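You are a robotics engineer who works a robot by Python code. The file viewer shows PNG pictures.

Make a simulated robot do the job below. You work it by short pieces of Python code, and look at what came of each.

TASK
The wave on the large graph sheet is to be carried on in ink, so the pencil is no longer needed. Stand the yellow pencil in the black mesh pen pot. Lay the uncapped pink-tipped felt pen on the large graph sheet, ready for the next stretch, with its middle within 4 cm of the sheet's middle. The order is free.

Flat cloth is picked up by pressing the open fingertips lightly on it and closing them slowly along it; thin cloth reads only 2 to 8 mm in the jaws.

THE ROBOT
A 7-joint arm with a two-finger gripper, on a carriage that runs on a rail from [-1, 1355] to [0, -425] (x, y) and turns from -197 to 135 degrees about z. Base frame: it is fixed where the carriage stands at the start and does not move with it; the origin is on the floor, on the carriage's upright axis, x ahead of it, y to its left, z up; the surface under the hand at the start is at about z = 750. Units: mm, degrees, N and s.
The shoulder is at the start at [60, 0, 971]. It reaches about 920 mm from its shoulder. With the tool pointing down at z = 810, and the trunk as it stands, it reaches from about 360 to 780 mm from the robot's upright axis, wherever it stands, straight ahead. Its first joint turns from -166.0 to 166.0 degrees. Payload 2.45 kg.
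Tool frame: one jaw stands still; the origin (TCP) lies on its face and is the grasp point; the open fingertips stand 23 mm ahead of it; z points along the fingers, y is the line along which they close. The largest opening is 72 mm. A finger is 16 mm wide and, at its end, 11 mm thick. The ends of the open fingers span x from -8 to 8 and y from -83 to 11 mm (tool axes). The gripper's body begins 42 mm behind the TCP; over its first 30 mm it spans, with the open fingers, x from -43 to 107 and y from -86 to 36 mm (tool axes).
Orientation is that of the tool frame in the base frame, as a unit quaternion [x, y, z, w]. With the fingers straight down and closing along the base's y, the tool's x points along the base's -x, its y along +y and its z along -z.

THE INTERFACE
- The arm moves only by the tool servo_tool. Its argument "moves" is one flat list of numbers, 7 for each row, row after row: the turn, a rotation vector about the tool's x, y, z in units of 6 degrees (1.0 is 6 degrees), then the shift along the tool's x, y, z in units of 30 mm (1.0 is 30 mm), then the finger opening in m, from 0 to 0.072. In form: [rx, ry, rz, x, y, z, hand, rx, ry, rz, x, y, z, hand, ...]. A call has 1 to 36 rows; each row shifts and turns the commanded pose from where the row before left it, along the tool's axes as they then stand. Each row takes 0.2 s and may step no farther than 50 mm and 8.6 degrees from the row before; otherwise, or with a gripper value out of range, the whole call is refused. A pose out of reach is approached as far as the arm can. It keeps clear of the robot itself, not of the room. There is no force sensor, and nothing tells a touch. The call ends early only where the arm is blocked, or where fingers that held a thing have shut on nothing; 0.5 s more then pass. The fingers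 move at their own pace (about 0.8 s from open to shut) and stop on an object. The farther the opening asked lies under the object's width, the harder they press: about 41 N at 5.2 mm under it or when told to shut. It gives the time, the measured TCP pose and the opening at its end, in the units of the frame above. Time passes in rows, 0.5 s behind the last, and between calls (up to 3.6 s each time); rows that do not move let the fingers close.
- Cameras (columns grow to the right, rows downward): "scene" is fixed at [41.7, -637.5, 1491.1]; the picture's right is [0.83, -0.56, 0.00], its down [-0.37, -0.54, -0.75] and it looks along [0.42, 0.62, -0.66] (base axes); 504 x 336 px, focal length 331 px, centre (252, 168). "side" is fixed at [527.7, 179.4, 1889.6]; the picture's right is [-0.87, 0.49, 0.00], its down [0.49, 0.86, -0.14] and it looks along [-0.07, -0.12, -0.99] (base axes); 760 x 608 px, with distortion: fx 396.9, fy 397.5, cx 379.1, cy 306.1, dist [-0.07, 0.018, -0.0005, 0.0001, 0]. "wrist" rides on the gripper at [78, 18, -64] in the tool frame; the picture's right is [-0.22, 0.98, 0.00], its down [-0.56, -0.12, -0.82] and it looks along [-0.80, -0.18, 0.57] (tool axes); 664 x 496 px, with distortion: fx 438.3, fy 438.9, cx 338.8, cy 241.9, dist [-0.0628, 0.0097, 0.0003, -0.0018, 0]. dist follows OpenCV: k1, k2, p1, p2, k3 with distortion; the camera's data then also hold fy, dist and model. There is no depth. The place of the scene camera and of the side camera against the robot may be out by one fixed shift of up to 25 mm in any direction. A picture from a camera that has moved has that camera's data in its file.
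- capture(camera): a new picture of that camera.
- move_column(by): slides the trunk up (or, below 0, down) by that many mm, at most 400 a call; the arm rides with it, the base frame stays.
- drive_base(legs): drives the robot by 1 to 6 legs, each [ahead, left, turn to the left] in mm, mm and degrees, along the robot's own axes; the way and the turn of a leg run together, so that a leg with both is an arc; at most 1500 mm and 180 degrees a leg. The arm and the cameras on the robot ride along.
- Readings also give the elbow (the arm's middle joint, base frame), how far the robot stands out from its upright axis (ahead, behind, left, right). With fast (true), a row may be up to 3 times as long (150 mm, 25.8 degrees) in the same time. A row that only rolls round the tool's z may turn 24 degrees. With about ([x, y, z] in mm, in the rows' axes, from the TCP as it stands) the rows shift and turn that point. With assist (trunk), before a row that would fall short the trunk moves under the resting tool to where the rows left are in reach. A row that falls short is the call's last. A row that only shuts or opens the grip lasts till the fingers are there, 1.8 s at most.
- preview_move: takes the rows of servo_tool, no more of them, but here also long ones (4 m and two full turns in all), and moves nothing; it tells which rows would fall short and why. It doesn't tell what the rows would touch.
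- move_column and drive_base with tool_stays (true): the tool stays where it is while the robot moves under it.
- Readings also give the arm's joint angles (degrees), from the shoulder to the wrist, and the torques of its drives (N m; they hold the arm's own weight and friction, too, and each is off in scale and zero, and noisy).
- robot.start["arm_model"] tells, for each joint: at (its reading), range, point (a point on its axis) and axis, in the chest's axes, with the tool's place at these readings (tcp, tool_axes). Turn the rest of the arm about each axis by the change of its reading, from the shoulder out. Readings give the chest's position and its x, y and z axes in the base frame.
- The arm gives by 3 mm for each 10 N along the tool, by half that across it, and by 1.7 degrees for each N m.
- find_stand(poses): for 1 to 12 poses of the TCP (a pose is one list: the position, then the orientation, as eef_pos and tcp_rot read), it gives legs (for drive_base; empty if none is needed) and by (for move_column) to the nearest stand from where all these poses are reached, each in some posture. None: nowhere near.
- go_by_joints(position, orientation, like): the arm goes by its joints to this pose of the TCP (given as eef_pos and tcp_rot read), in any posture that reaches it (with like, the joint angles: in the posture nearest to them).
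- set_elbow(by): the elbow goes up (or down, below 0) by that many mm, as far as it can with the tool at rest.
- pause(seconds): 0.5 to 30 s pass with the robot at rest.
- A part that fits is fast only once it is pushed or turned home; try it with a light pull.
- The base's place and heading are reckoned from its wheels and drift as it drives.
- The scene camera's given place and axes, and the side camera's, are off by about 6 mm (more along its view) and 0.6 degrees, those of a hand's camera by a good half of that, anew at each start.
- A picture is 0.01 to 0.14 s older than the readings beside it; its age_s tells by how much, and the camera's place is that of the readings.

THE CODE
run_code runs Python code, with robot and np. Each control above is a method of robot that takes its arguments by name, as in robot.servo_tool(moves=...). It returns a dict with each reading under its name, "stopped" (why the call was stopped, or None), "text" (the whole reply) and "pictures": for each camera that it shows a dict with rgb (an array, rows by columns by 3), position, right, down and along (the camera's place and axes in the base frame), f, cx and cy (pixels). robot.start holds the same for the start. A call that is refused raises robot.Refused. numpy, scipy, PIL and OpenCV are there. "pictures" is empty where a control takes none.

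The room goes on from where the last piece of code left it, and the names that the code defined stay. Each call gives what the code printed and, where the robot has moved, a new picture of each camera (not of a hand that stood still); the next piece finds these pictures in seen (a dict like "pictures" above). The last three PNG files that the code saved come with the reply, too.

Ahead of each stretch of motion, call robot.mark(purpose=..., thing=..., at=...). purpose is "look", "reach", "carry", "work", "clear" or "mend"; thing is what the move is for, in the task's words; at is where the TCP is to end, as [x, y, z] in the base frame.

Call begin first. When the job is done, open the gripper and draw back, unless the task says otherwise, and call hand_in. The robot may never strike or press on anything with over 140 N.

Request:
begin()

```text
The code runs in /workdir/runs/start0.
t: 0.0
eef_pos: [347.1, 445.7, 1026.3]
tcp_rot: [0.0, 1.0, 0.0, 0.0]
finger_gap: 72.0
joint angles: [-57.4, 27.4, -0.3, 88.3, -21.1, 75.8, 35.7]
joint torques: [0.79, -21.11, -1.03, -7.61, 0.0, 0.42, -0.08]
elbow: [179.1, 186.4, 1312.3]
trunk travel left (down, up): [-454.0, 136.0]
robot x, y, heading: [1.4, -1.1, 0.1]
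stands out: [411.0, 228.0, 1565.0, 635.0]
chest position: [-0.2, -0.5, 971.2]
chest axes: [[1.0, 0.0, 0.0], [0.0, 1.0, 0.0], [0.0, 0.0, 1.0]]
at 0 s; pictures: scene, wrist, side
```

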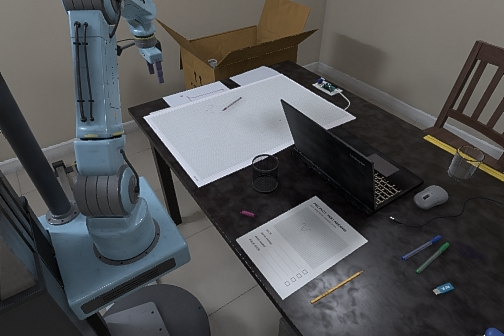

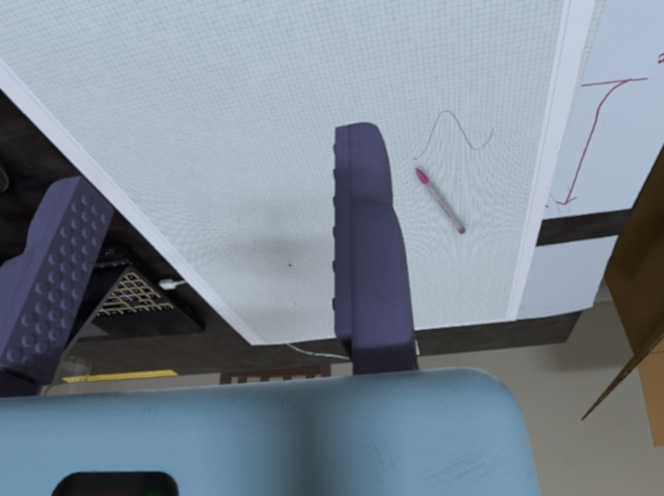

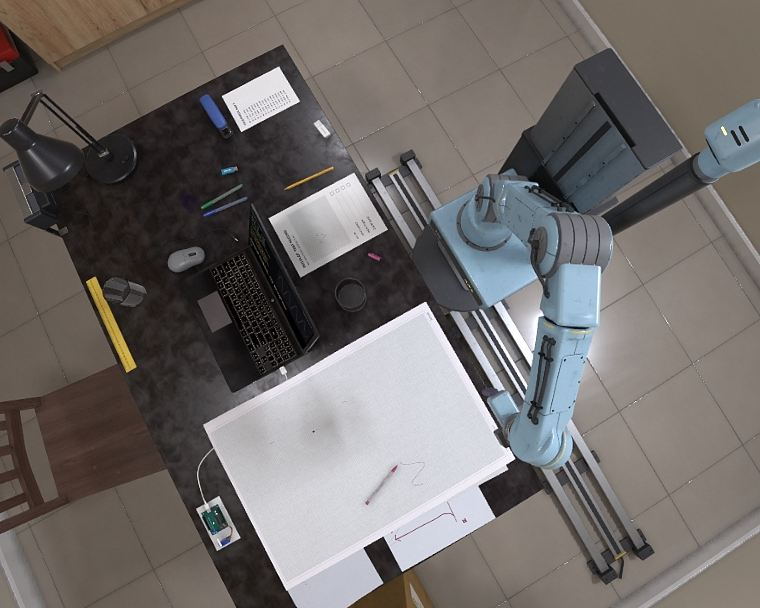

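```python
import cv2, json
from PIL import Image
S=robot.start
print([k for k in S]); 
for k,v in S.items():
    if k not in('pictures','text'): print(k,v)
for c,p in S['pictures'].items():
    print(c,{k:(v if k!='rgb' else v.shape) for k,v in p.items()})
def crop(p,box,sc,name):
    im=Image.fromarray(p['rgb']).crop(box); im=im.resize((im.width*sc,im.height*sc),Image.BICUBIC); im.save(name)
P=S['pictures']
crop(P['side'],(180,130,440,340),5,'a.png')
crop(P['side'],(180,290,540,608),3,'b.png')
crop(P['scene'],(120,50,504,336),3,'c.png')
```

```text
['stopped', 'text', 't', 'eef_pos', 'tcp_rot', 'finger_gap', 'joint angles', 'joint torques', 'elbow', 'trunk travel left (down, up)', 'robot x, y, heading', 'stands out', 'chest position', 'chest axes', 'pictures', 'arm_model']
stopped None
t 0.0
eef_pos [347.1, 445.7, 1026.3]
tcp_rot [0.0, 1.0, 0.0, 0.0]
finger_gap 72.0
joint angles [-57.4, 27.4, -0.3, 88.3, -21.1, 75.8, 35.7]
joint torques [0.79, -21.11, -1.03, -7.61, 0.0, 0.42, -0.08]
elbow [179.1, 186.4, 1312.3]
trunk travel left (down, up) [-454.0, 136.0]
robot x, y, heading [1.4, -1.1, 0.1]
stands out [411.0, 228.0, 1565.0, 635.0]
chest position [-0.2, -0.5, 971.2]
chest axes [[1.0, 0.0, 0.0], [0.0, 1.0, 0.0], [0.0, 0.0, 1.0]]
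arm_model {'at': [-57.36, 27.41, -0.35, 88.31, -21.11, 75.79, 35.7], 'range': [[-164.0, 164.0], [-84.0, 118.0], [-147.0, 147.0], [2.0, 147.0], [-164.0, 164.0], [-164.0, 164.0], [-172.0, 172.0]], 'point': [[60.0, 0.0, -168.4], [60.0, 0.0, 0.0], [90.2, 47.2, 108.1], [179.3, 185.8, 342.7], [239.2, 278.2, 332.2], [347.4, 444.6, 236.5], [347.5, 444.6, 166.5]], 'axis': [[0.0, 0.0, -1.0], [-0.842, 0.5394, 0.0], [0.2483, 0.3877, 0.8877], [-0.8391, 0.544, -0.0028], [0.4911, 0.7553, -0.434], [-0.5052, 0.7032, -0.5004], [0.0004, 0.0, -1.0]], 'slides': [False, False, False, False, False, False, False], 'tcp': [347.5, 444.6, 54.9], 'tool_axes': [[-1.0, -0.0001, -0.0004], [-0.0001, 1.0, 0.0], [0.0004, 0.0, -1.0]]}
scene {'position': array([  41.7, -637.5, 1491.1]), 'right': array([ 0.8263, -0.5632,  0.    ]), 'down': array([-0.3709, -0.5442, -0.7526]), 'along': array([ 0.4238,  0.6218, -0.6585]), 'f': 330.6, 'cx': 252.0, 'cy': 168.0, 'age_s': 0.04, 'rgb': (336, 504, 3)}
wrist {'position': array([ 268.8,  462.6, 1089.6]), 'right': array([2.175e-01, 9.761e-01, 2.000e-04]), 'down': array([ 0.5601, -0.1249,  0.8189]), 'along': array([ 0.7994, -0.178 , -0.5739]), 'f': 438.3, 'cx': 338.8, 'cy': 241.9, 'fy': 438.9, 'dist': array([-0.0628,  0.0097,  0.0003, -0.0018,  0.    ]), 'model': 'radial', 'age_s': 0.051, 'rgb': (496, 664, 3)}
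side {'position': array([ 527.7,  179.4, 1889.6]), 'right': array([-0.8707,  0.4919,  0.    ]), 'down': array([ 0.4872,  0.8624, -0.1376]), 'along': array([-0.0677, -0.1198, -0.9905]), 'f': 396.9, 'cx': 379.1, 'cy': 306.1, 'fy': 397.5, 'dist': array([-0.07  ,  0.018 , -0.0005,  0.0001,  0.    ]), 'model': 'radial', 'age_s': 0.052, 'rgb': (608, 760, 3)}
at 0 s; pictures: a.png, b.png, c.png
```

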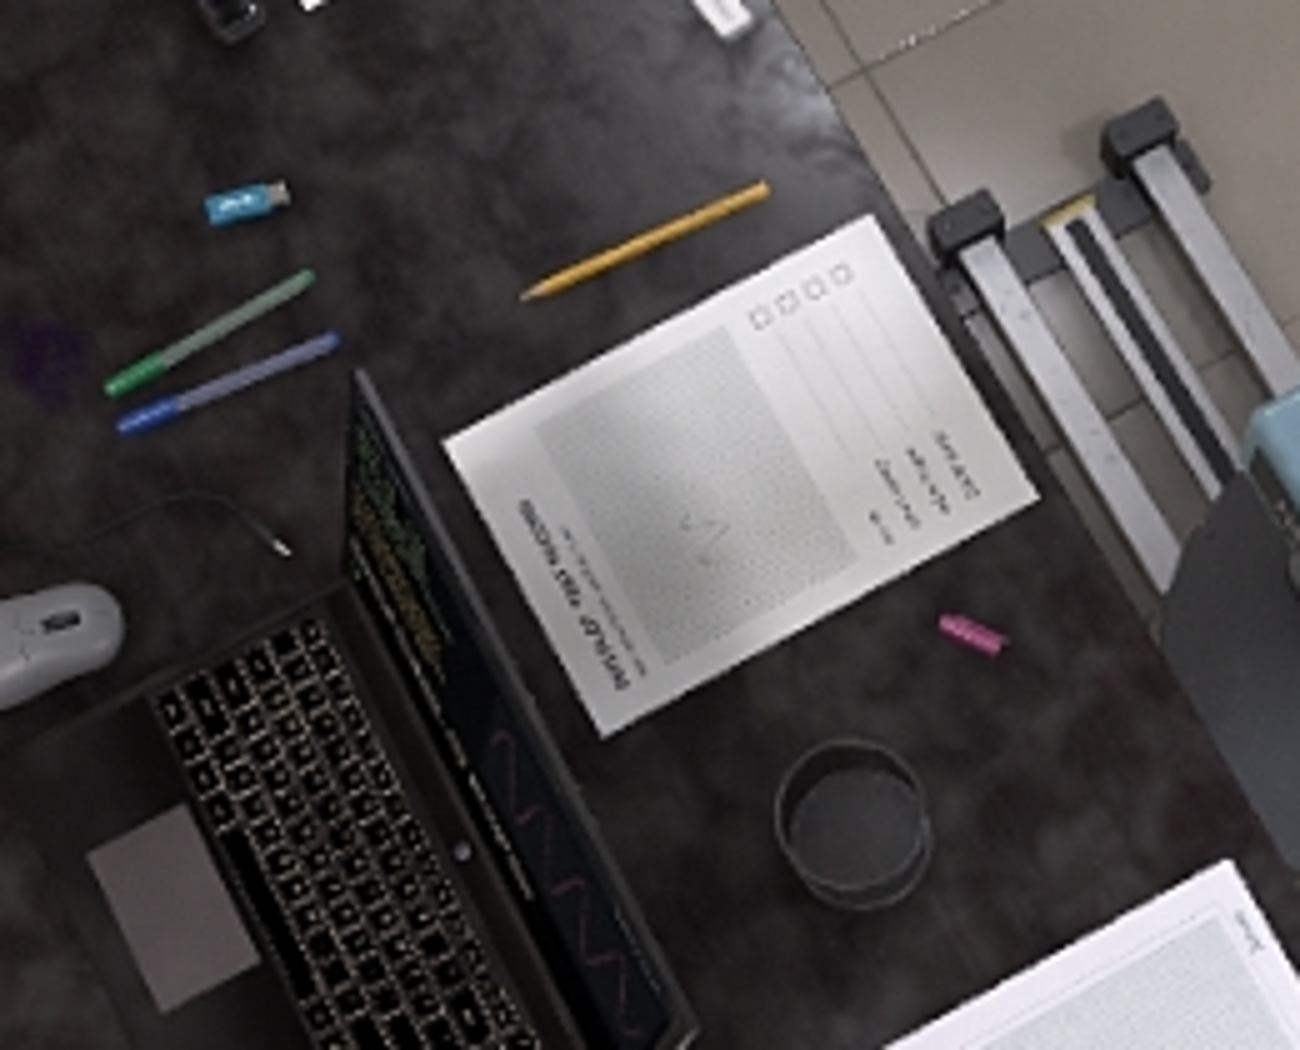

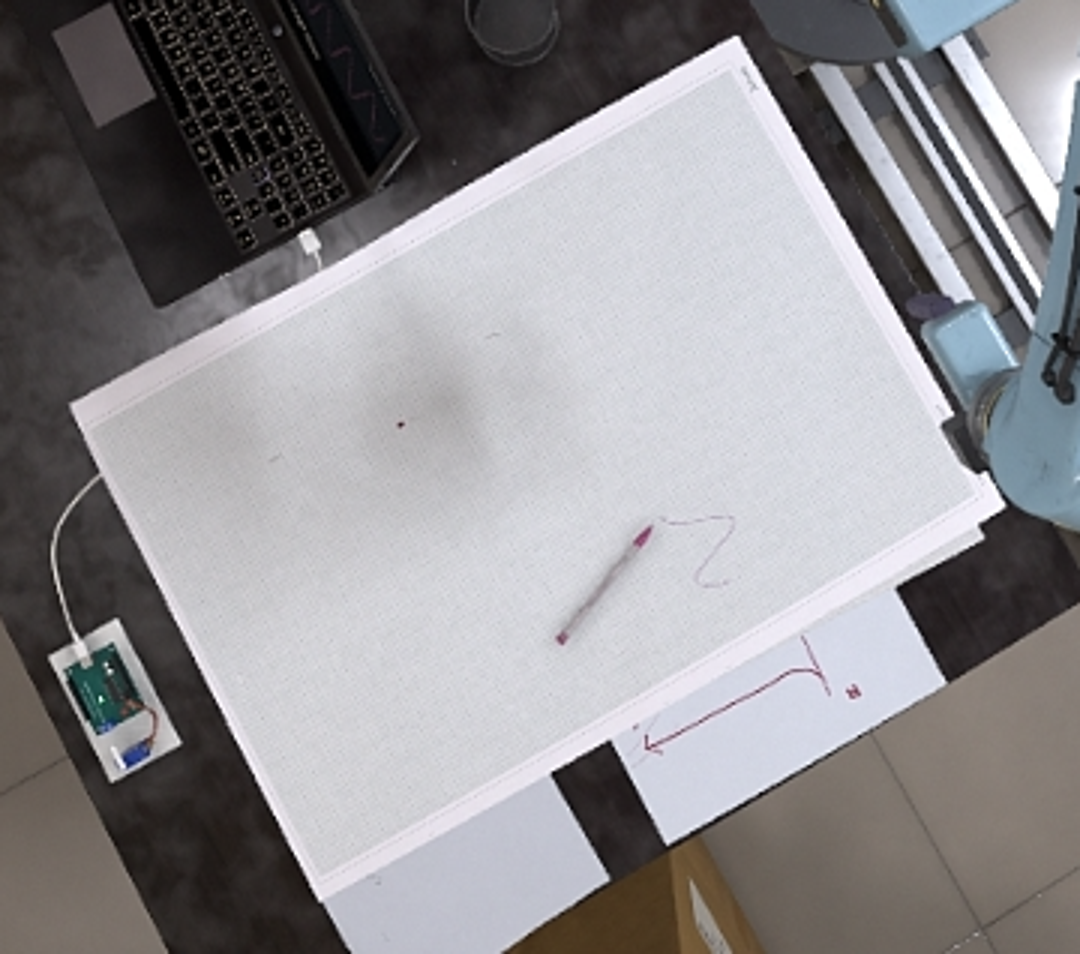

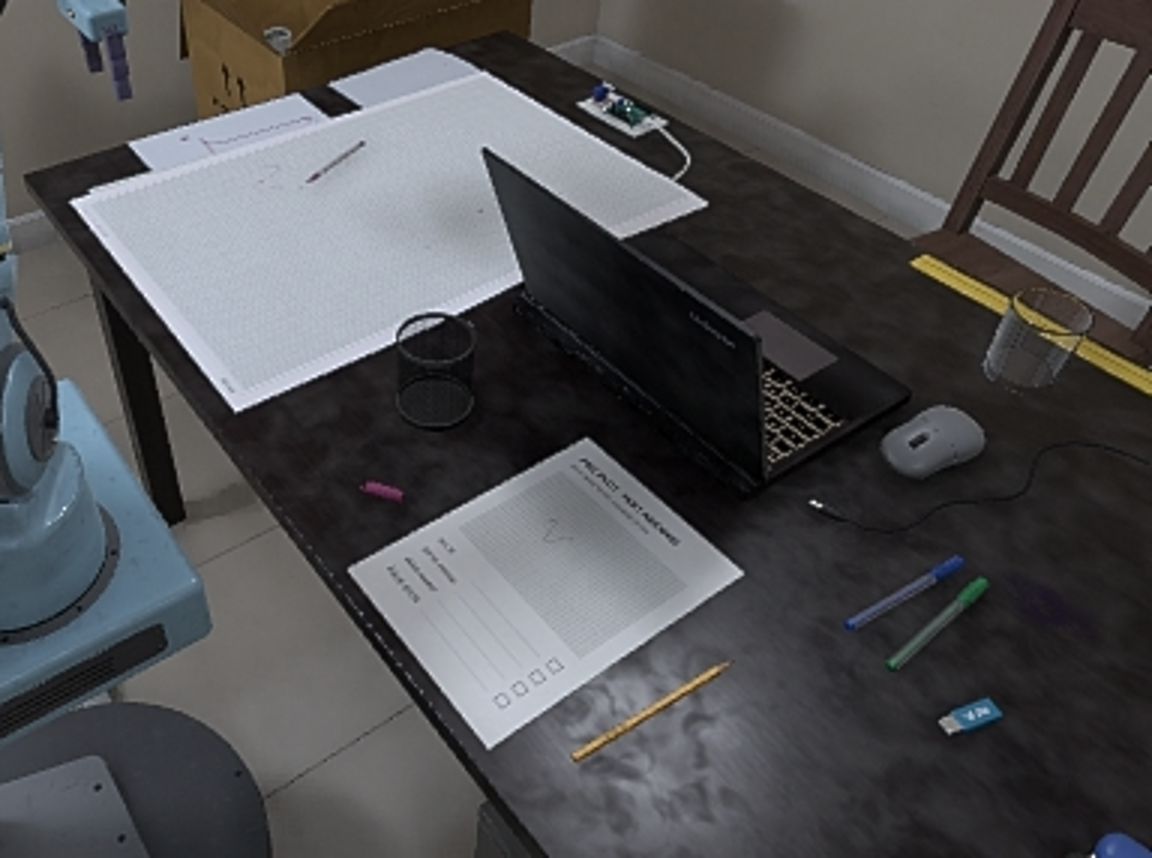

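```python
from scipy.spatial.transform import Rotation as Rot, Slerp
from scipy.optimize import least_squares
np.set_printoptions(precision=2,suppress=True,linewidth=160)
def KD(p):
    K=np.array([[p['f'],0,p['cx']],[0,p.get('fy',p['f']),p['cy']],[0,0,1.]]); D=np.array(p.get('dist',np.zeros(5)),float); return K,D
def Rc(p): return np.stack([p['right'],p['down'],p['along']],1)
def ray(p,uv):
    K,D=KD(p); n=cv2.undistortPointsIter(np.array([[uv]],float),K,D,None,None,(3,100,1e-10))[0,0]
    d=Rc(p)@np.array([n[0],n[1],1]); return np.array(p['position'],float),d/np.linalg.norm(d)
def onz(p,uv,z):
    o,d=ray(p,uv); return o+d*(z-o[2])/d[2]
def proj(p,X):
    K,D=KD(p); X=np.atleast_2d(np.array(X,float)); c=(X-p['position'])@Rc(p)
    return cv2.projectPoints(c,np.zeros(3),np.zeros(3),K,D)[0][:,0]
def tri(*obs):
    A=np.zeros((3,3));b=np.zeros(3);rs=[]
    for p,uv in obs:
        o,d=ray(p,uv);M=np.eye(3)-np.outer(d,d);A+=M;b+=M@o;rs.append((o,M))
    X=np.linalg.solve(A,b); return X,[round(float(np.linalg.norm(M@(X-o))),1) for o,M in rs]
def crop(p,box,sc,name,gamma=1.0):
    a=p['rgb'].astype(float)/255; a=(a**gamma*255).astype(np.uint8)
    im=Image.fromarray(a).crop(box); im=im.resize((im.width*sc,im.height*sc),Image.BICUBIC); im.save(name)
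def un(box,sc): return lambda x,y:(box[0]+(x+.5)/sc-.5,box[1]+(y+.5)/sc-.5)
A=un((180,130),5);B=un((180,290),3);C=un((120,50),3)
sd,sc_,wr=P['side'],P['scene'],P['wrist']
pts={'pencil tip':(A(519,299),C(734,661)),'pencil end':(A(770,188),C(574,758)),
'form1':(A(873,213),C(489,749)),'form2':(A(1040,496),C(348,569)),'form3':(A(605,738),C(586,437)),'form4':(A(443,440),C(745,573)),
'sheet1':(B(738,36),C(236,412)),'sheet2':(B(70,404),C(709,204)),'sheet3':(B(322,903),C(486,71)),'sheet4':(B(1004,508),C(70,202)),
'pen tip':(B(653,523),C(306,184)),'pen end':(B(558,643),C(364,143)),'cap':(A(972,636),C(383,491)),'pot rim':(A(853,824),C(436,337)),'pot bottom':(A(856,830),C(436,402))}
for k,(a,b) in pts.items(): print(k,*tri((sd,a),(sc_,b)),onz(sd,a,750),onz(sc_,b,750))
for k,uv in {'pen tip':(416,167),'pen end':(464,233),'sheet2':(251,345),'sheet3':(516,320),'dot':(290,265)}.items(): print(k,onz(wr,uv,750),onz(wr,uv,755))
print('dot',onz(sd,B(401,425),750))
crop(wr,(380,90,540,250),6,'a.png')
crop(sd,(350,445,440,520),12,'b.png')
crop(sc_,(235,140,300,205),14,'c.png',0.6)
```

```text
pencil tip [ 529.93 -417.36  749.67] [3.2, 3.2] [ 527.59 -414.76  750.  ] [ 532.71 -419.06  750.  ]
pencil end [ 362.35 -404.82  749.13] [3.3, 3.3] [ 359.88 -402.17  750.  ] [ 364.91 -406.81  750.  ]
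form1 [ 314.26 -360.52  744.85] [3.1, 3.1] [ 312.76 -356.27  750.  ] [ 315.01 -363.99  750.  ]
form2 [ 314.75 -151.75  744.28] [3.0, 3.0] [ 313.23 -148.58  750.  ] [ 315.2  -157.03  750.  ]
form3 [ 610.71 -149.6   743.55] [2.2, 2.2] [ 608.51 -146.35  750.  ] [ 607.86 -154.74  750.  ]
form4 [ 610.9  -361.03  746.25] [2.4, 2.4] [ 608.85 -357.46  750.  ] [ 610.35 -363.55  750.  ]
sheet1 [326.52  94.65 739.56] [3.1, 3.1] [325.6   96.83 750.  ] [325.1   82.69 750.  ]
sheet2 [1056.45   88.3   743.3 ] [2.4, 2.4] [1051.26   90.36  750.  ] [1050.25   81.21  750.  ]
sheet3 [1064.35  601.55  737.19] [5.4, 5.4] [1053.7   599.58  750.  ] [1052.41  578.88  750.  ]
sheet4 [331.48 608.81 733.78] [1.9, 1.9] [332.51 603.7  750.  ] [326.69 580.51 750.  ]
pen tip [625.37 452.96 740.28] [1.5, 1.5] [623.21 451.42 750.  ] [619.08 437.97 750.  ]
pen end [756.08 503.44 741.64] [2.2, 2.2] [752.59 502.19 750.  ] [749.97 489.67 750.  ]
cap [392.27 -95.09 748.26] [2.0, 2.0] [390.75 -93.59 750.  ] [393.21 -97.39 750.  ]
pot rim [510.26 -15.82 834.86] [3.0, 3.0] [506.19 -29.73 750.  ] [573.84  63.02 750.  ]
pot bottom [507.5  -26.09 752.26] [1.3, 1.3] [506.38 -25.77 750.  ] [510.08 -24.83 750.  ]
pen tip [621.53 470.32 750.  ] [616.34 470.2  755.  ]
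pen end [757.87 523.13 750.  ] [750.67 522.24 755.  ]
sheet2 [1060.99  102.27  750.  ] [1049.33  107.58  755.  ]
sheet3 [1057.45  621.9   750.  ] [1045.84  619.56  755.  ]
dot [783.61 274.96 750.  ] [776.03 277.72 755.  ]
dot [784.26 258.94 750.  ]
at 0 s; pictures: a.png, b.png, c.png
```

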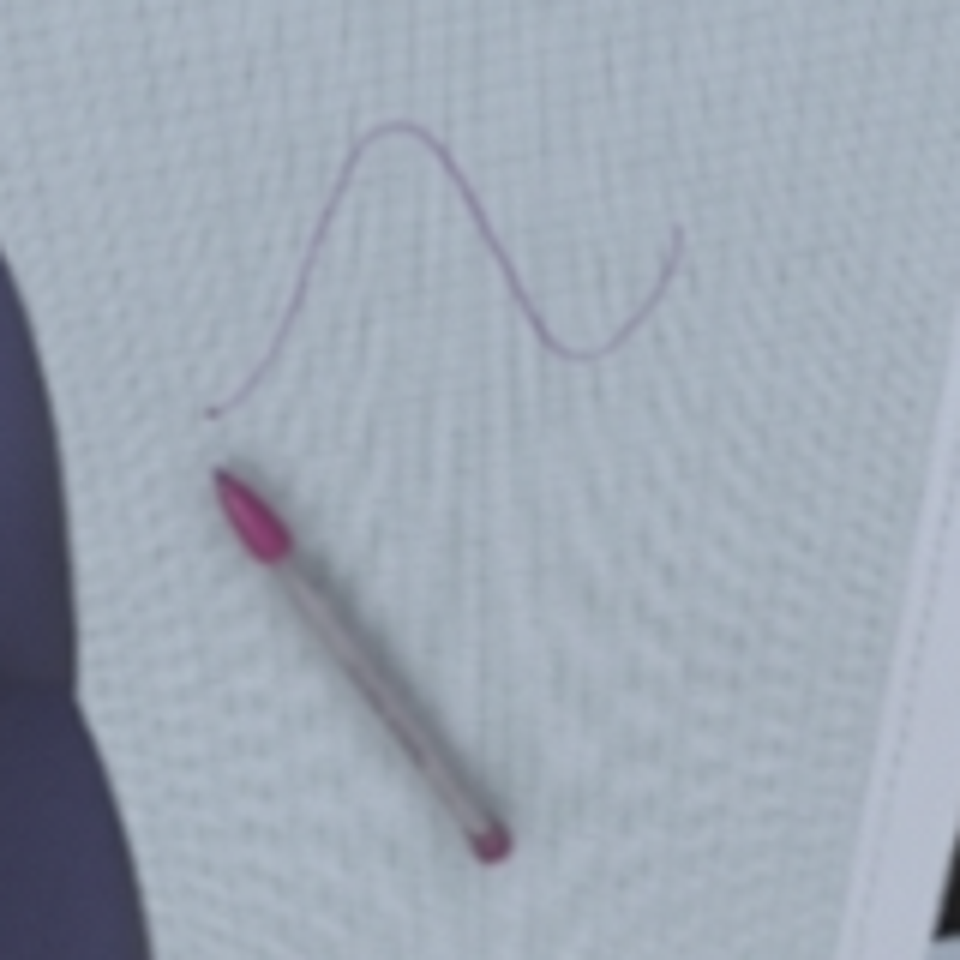

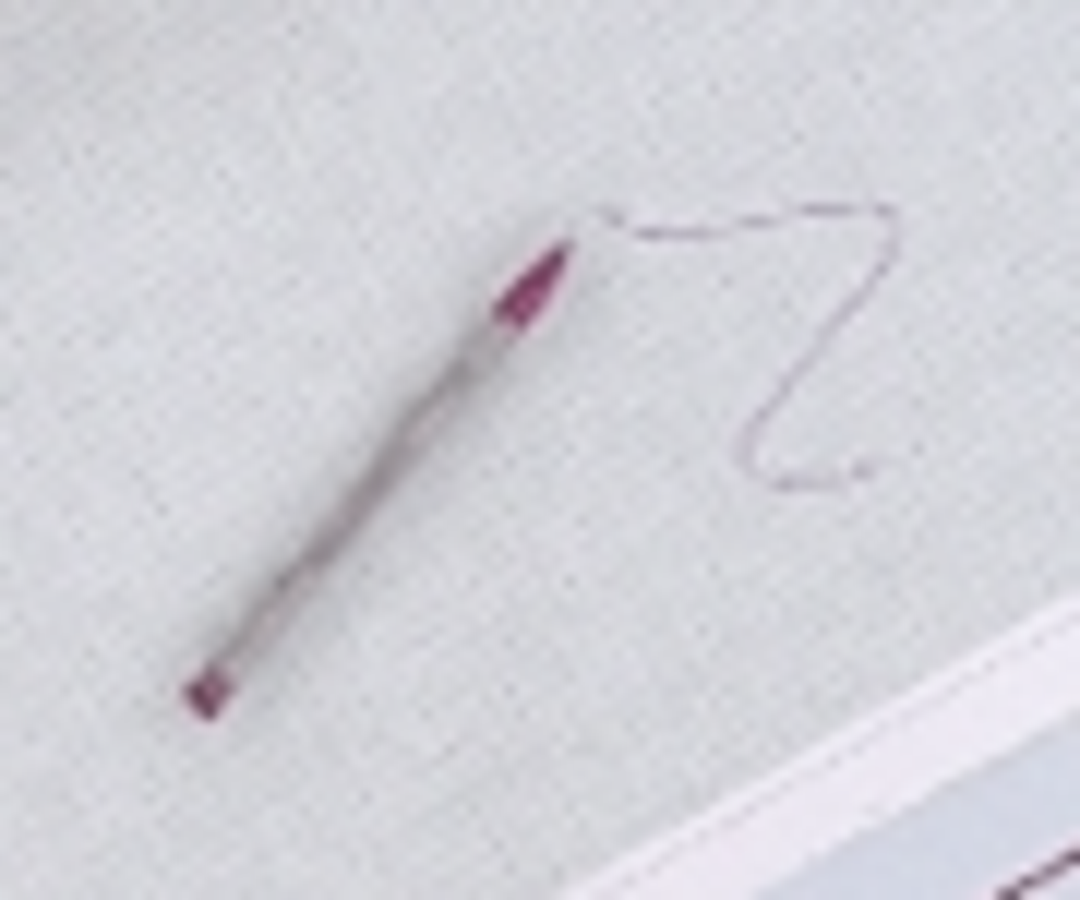

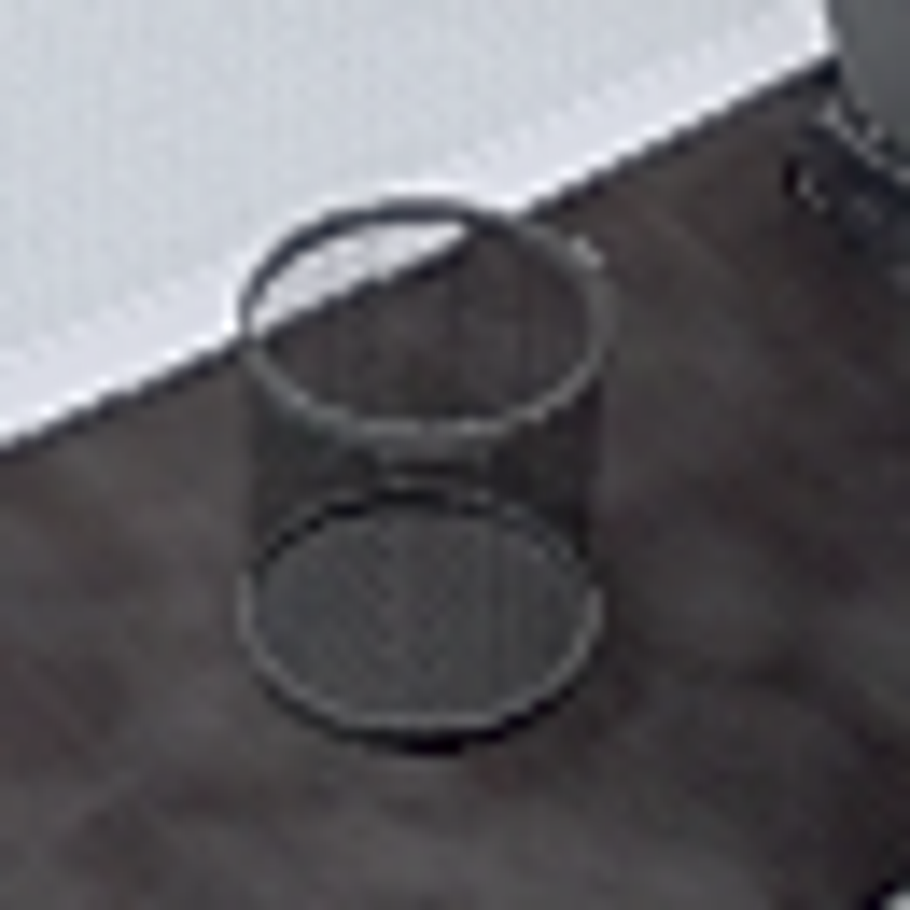

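```python
for k,(a,b) in {'lap top1':(A(358,368),C(760,338)),'lap top2':(A(700,1035),C(484,148)),'hinge1':(A(342,583),C(757,488))}.items(): print(k,*tri((sd,a),(sc_,b)))
R0=Rot.from_quat([0,1,0,0])
def Rdown(yaw): return Rot.from_euler('z',yaw,degrees=True)*R0
def Rside(az,dip):
    a,d=np.radians([az,dip]); z=np.array([np.cos(a)*np.cos(d),np.sin(a)*np.cos(d),-np.sin(d)]); x=np.array([np.cos(a)*np.sin(d),np.sin(a)*np.sin(d),np.cos(d)])
    return Rot.from_matrix(np.stack([x,np.cross(z,x),z],1))
poses=[[684,502,774]+list(Rdown(21).as_quat()),[690,370,774]+list(Rdown(21).as_quat()),[392,-388,774]+list(Rdown(-4).as_quat()),[508,-5,890]+list(Rside(-65,18).as_quat()),[508,-5,1020]+list(Rside(-65,18).as_quat())]
poses=[[float(x) for x in p] for p in poses]
r=robot.find_stand(poses=poses); print(r)
AM=S['arm_model']
def fk(q,chest):
    R=np.eye(3);t=np.zeros(3);pts=[]
    for i in range(7):
        p=np.array(AM['point'][i]);a=np.array(AM['axis'][i]);a=a/np.linalg.norm(a)
        pts.append(R@p+t+chest)
        Ri=Rot.from_rotvec(a*np.radians(q[i]-AM['at'][i])).as_matrix()
        t=t+R@(p-Ri@p);R=R@Ri
    return R@np.array(AM['tcp'])+t+chest,Rot.from_matrix(R@np.array(AM['tool_axes']).T),np.array(pts)
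lo,hi=np.array(AM['range']).T
def ik(p,R,q0,chest):
    def f(q):
        pp,RR,_=fk(q,chest); return np.r_[pp-p,np.degrees((RR*R.inv()).as_rotvec())*5,0.02*(q-q0),0.05*q[2]]
    s=least_squares(f,np.clip(q0,lo+.01,hi-.01),bounds=(lo,hi)); return s.x,np.linalg.norm(s.fun[:6])
ch=np.array([0,200,971.]);q=np.array(AM['at'])
prev=np.array([347,646,1026,0,1,0,0.])
for p in [poses[0],poses[1],[450,0,950,0,1,0,0],poses[2],poses[4],poses[3]]:
    p=np.array(p,float); sl=Slerp([0,1],Rot.from_quat([prev[3:],p[3:]]))
    for s in np.linspace(0,1,8):
        q,e=ik(prev[:3]+(p[:3]-prev[:3])*s,sl(s),q,ch)
    print(p[:3],q,round(e,2),fk(q,ch)[2][[3,5]].ravel());prev=p
```

```text
lap top1 [ 613.79 -302.8   984.16] [2.8, 2.8]
lap top2 [621.91  61.71 980.93] [3.5, 3.5]
hinge1 [ 699.33 -304.36  753.63] [3.0, 3.0]
{'stopped': None, 'text': 'legs: [[-0.1, 225.5, 0.0], [0.0, 0.0, -15.0]]\nby: 0.0', 'legs': [[-0.1, 225.5, 0.0], [0.0, 0.0, -15.0]], 'by': 0.0, 'pictures': {}}
[684. 502. 774.] [-25.76  68.83   0.2   50.67 -19.89  71.15 -14.76] 0.01 [ 413.28  370.57 1081.9   683.97  502.05  955.6 ]
[690. 370. 774.] [-15.07  61.85   0.07  66.93 -16.15  59.89 -21.92] 0.0 [ 422.97  297.77 1128.78  689.98  370.06  955.6 ]
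[450.   0. 950.] [ 26.67  21.32  -0.59 114.   -13.42  52.06 -41.17] 0.0 [ 223.54  117.41 1335.19  450.03    0.07 1131.6 ]
[ 392. -388.  774.] [ 60.49  65.43  -0.12  58.53 -17.76  65.7  -74.52] 0.01 [ 249.59 -135.13 1104.94  392.07 -387.93  955.6 ]
[ 508.   -5. 1020.] [   7.25   20.98   -0.13  128.63 -128.2    68.52  -48.9 ] 0.0 [ 239.57  177.06 1336.27  434.94  151.51 1076.08]
[508.  -5. 890.] [   7.32   39.52   -0.05  131.17 -141.94   79.42  -31.06] 0.0 [ 345.44  163.29 1259.75  434.95  151.51  946.1 ]
at 0 s; pictures: scene, wrist, side
```

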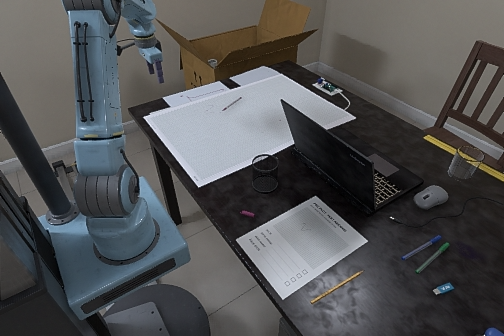

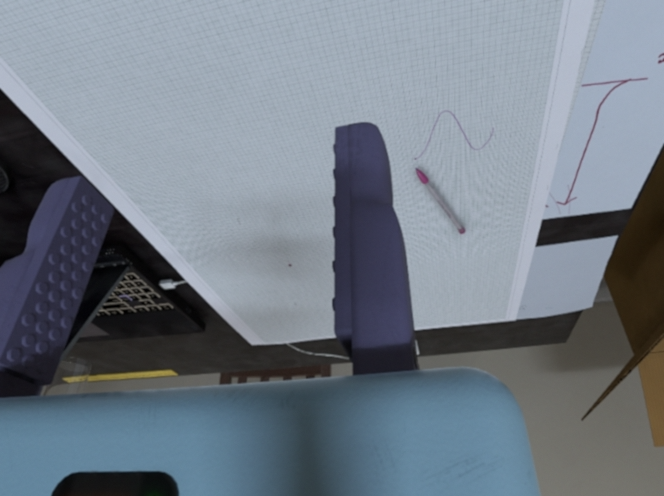

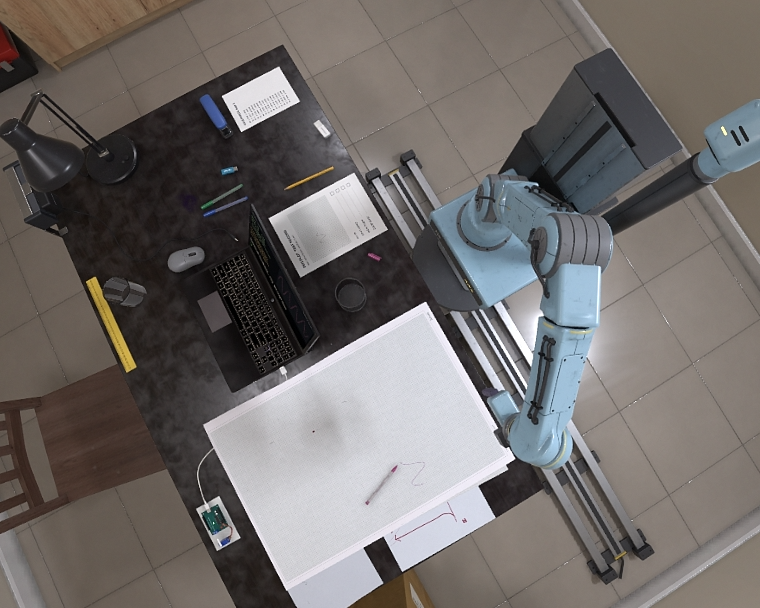

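```python
from scipy.interpolate import CubicSpline, PchipInterpolator
last=dict(S); LOG=[]
def pose(r=None):
    r=r or last; return np.array(r['eef_pos'],float),Rot.from_quat(r['tcp_rot'])
def show(r):
    for k in('stopped','t','eef_pos','tcp_rot','finger_gap','joint angles','joint torques','elbow','robot x, y, heading','chest position'): print(k,r.get(k))
def rows_from(path,start=None):
    p,R=start or pose(); out=[]
    for (p1,R1,g) in path:
        rv=np.degrees((R.inv()*R1).as_rotvec()); sh=R.inv().apply(np.array(p1)-p)
        assert np.linalg.norm(rv)<8.55 and np.linalg.norm(sh)<49.5,(rv,sh)
        out+=list(rv/6)+list(sh/30)+[g/1000]; p,R=np.array(p1,float),R1
    return [float(x) for x in out]
def ease(n,ramp=0.3):
    t=(np.arange(n)+.5)/n; v=np.minimum(1,np.minimum(t,1-t)/ramp+0.1); return np.cumsum(v)/v.sum()
def bez(ctrl,n=400):
    from scipy.special import comb
    c=np.array(ctrl,float);k=len(c)-1;t=np.linspace(0,1,n)[:,None]
    return sum(comb(k,i)*t**i*(1-t)**(k-i)*c[i] for i in range(k+1))
def path(ctrl,R1,g0,g1,n,rot=(0,1),gr=(0,1),start=None,ramp=0.3):
    p,R=start or pose(); c=bez([p]+list(ctrl)); L=np.r_[0,np.cumsum(np.linalg.norm(np.diff(c,axis=0),axis=1))]; L/=L[-1]
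    sl=Slerp([0,1],Rot.concatenate([R,R1])); out=[]
    for s in ease(n,ramp):
        pp=np.array([np.interp(s,L,c[:,i]) for i in range(3)])
        out.append((pp,sl(np.clip((s-rot[0])/(rot[1]-rot[0]),0,1)),g0+(g1-g0)*np.clip((s-gr[0])/(gr[1]-gr[0]),0,1)))
    return out
def go(pth):
    global last
    last=robot.servo_tool(moves=rows_from(pth)); LOG.append(last); show(last); return last
W0=seen['wrist']; SD0=seen['side']; SC0=seen['scene']
robot.mark(purpose='reach',thing='pink-tipped felt pen',at=[684,502,774])
last=robot.drive_base(legs=[[0,205,0]],tool_stays=True); show(last)
W1=robot.capture(camera='wrist')['pictures']['wrist']
pth=path([[600,490,1000],[680,506,850]],Rdown(21),72,36,14,rot=(0,.9),gr=(.2,.8))
pv=robot.preview_move(moves=rows_from(pth)); print(pv['text'])
```

```text
stopped None
t 4.6
eef_pos [349.0, 441.6, 1025.3]
tcp_rot [0.003, 1.0, 0.0, -0.001]
finger_gap 72.0
joint angles [-43.6, 7.5, -4.1, 118.9, -16.3, 62.8, 22.2]
joint torques [0.8, -13.08, -0.95, -7.34, -0.11, 0.47, -0.02]
elbow [130.2, 263.8, 1369.4]
robot x, y, heading [-1.2, 205.3, -0.6]
chest position [-0.1, 204.1, 970.6]
every row is in reach
at 5 s; pictures: scene, wrist, side
```

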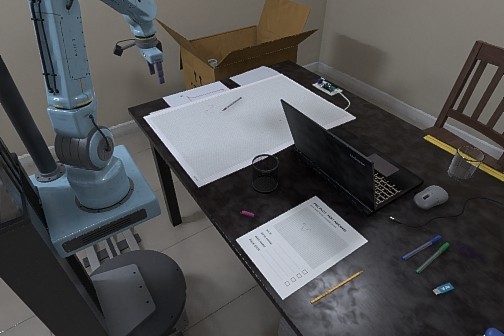

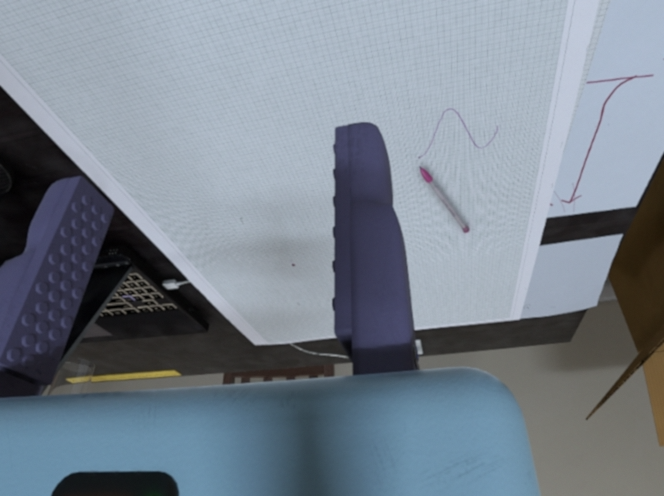

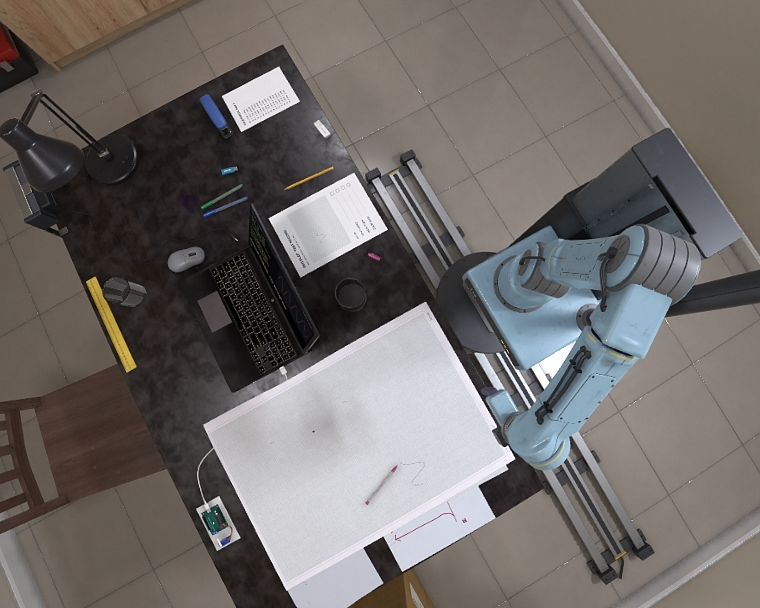

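```python
pth=path([[520,452,950],[620,478,838]],Rdown(21),72,34,13,rot=(0,.95),gr=(.1,.8))
r=go(pth); print(list(r['pictures']))
W2=robot.capture(camera='wrist')['pictures']['wrist']
crop(W2,(200,0,460,260),4,'a.png')
```

```text
stopped None
t 7.6
eef_pos [622.0, 478.1, 838.6]
tcp_rot [-0.184, 0.983, 0.001, -0.001]
finger_gap 33.6
joint angles [-26.6, 52.6, -0.2, 75.0, -16.2, 61.5, -11.9]
joint torques [0.91, -27.68, -1.22, -6.79, 0.02, 0.28, -0.03]
elbow [369.1, 355.8, 1185.6]
robot x, y, heading [-1.2, 205.2, -0.6]
chest position [-0.1, 203.9, 970.6]
[]
at 8 s; pictures: scene, wrist, side, a.png
```

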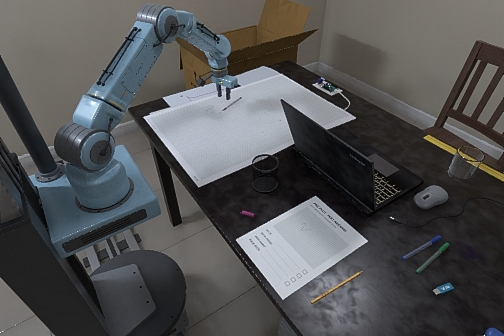

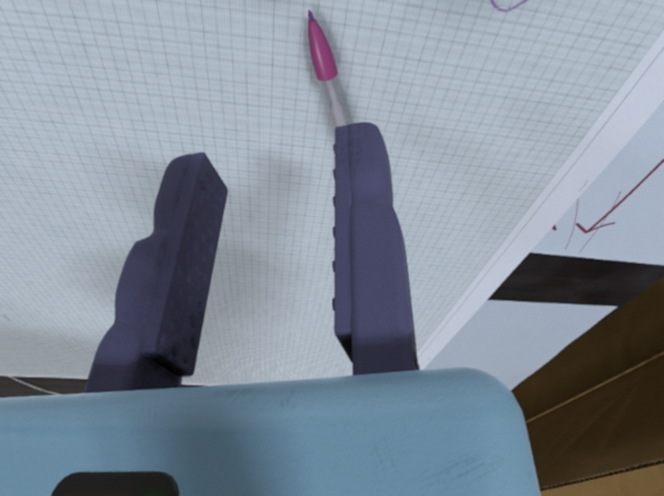

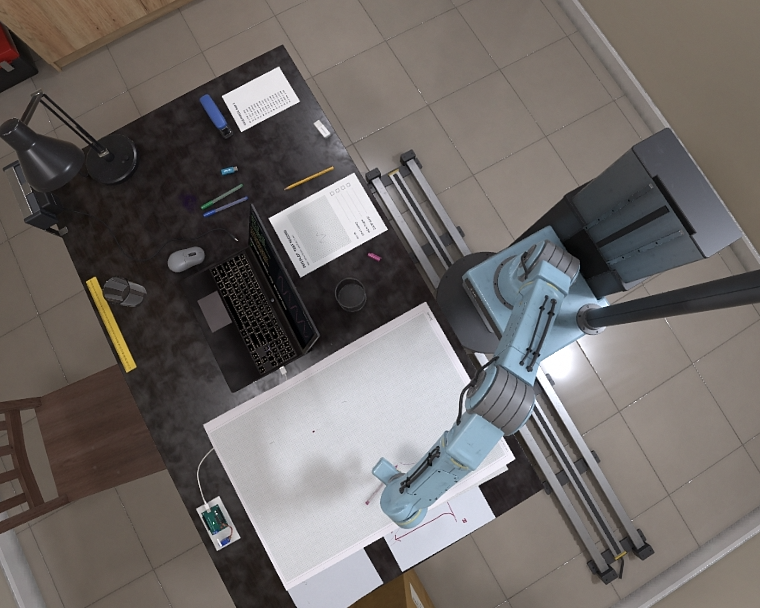

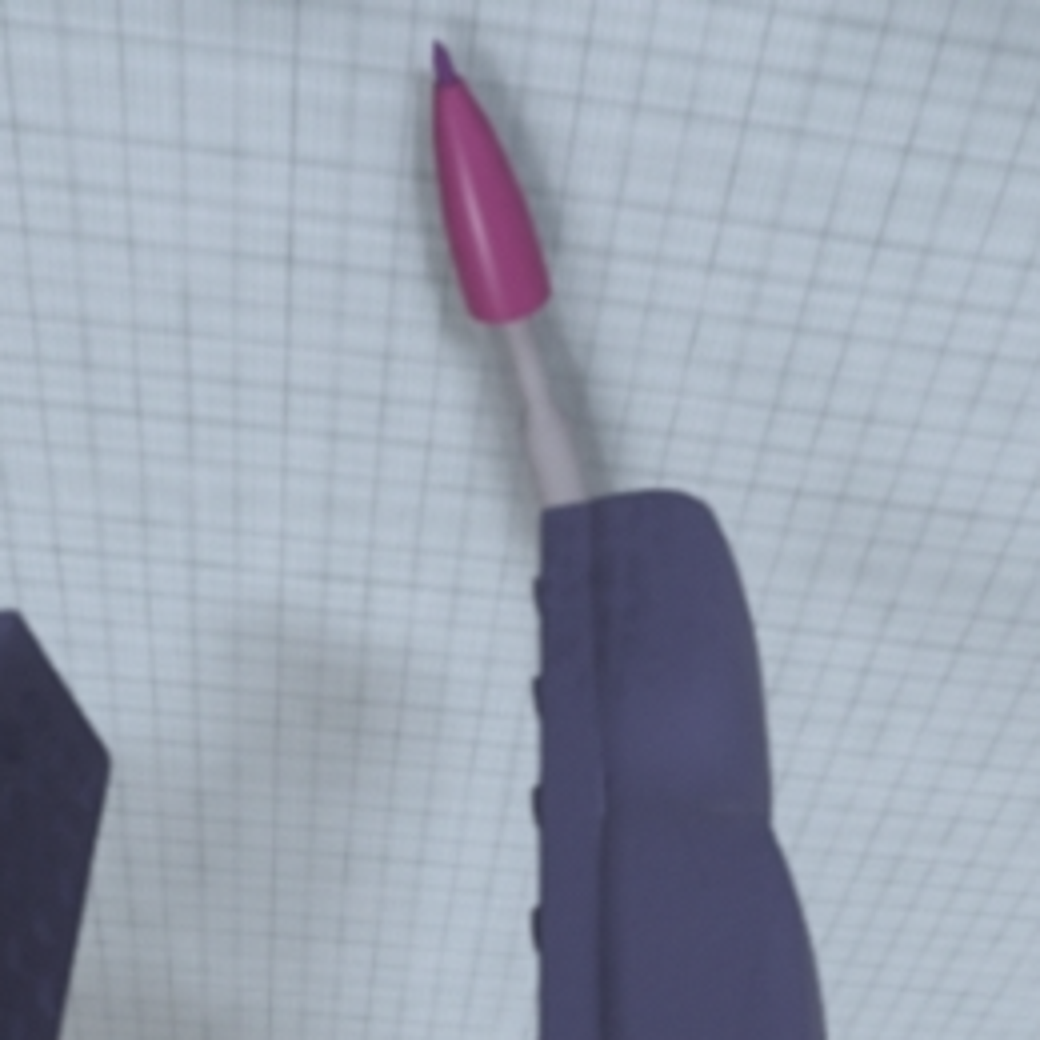

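```python
p,R=pose()
for t in [(8,0,23),(8,11,23),(8,-33.6,23),(-8,-33.6,23),(8,-72,23),(-8,-72,23)]: print(t,proj(W2,p+R.apply(t)))
print('cam in tool',R.inv().apply(W2['position']-p))
U=un((200,0),4)
crop(W1,(400,90,664,280),5,'a.png'); crop(W2,(470,0,664,350),4,'b.png'); crop(W2,(130,110,410,260),5,'c.png')
print(onz(W2,U(437,40),754.5),onz(W2,U(510,300),754.5),onz(W2,U(565,500),754.5),onz(W2,U(469,310),754.5),onz(W2,U(551,290),754.5))
```

```text
(8, 0, 23) [[325.41 122.01]]
(8, 11, 23) [[368.44 114.47]]
(8, -33.6, 23) [[203.28 144.21]]
(-8, -33.6, 23) [[228.11 183.92]]
(8, -72, 23) [[ 81.54 167.52]]
(-8, -72, 23) [[115.47 202.61]]
cam in tool [ 78.39  19.26 -64.83]
[617.43 468.89 754.5 ] [641.73 478.3  754.5 ] [665.18 487.3  754.5 ] [643.43 474.51 754.5 ] [640.05 482.05 754.5 ]
at 8 s; pictures: a.png, b.png, c.png
```

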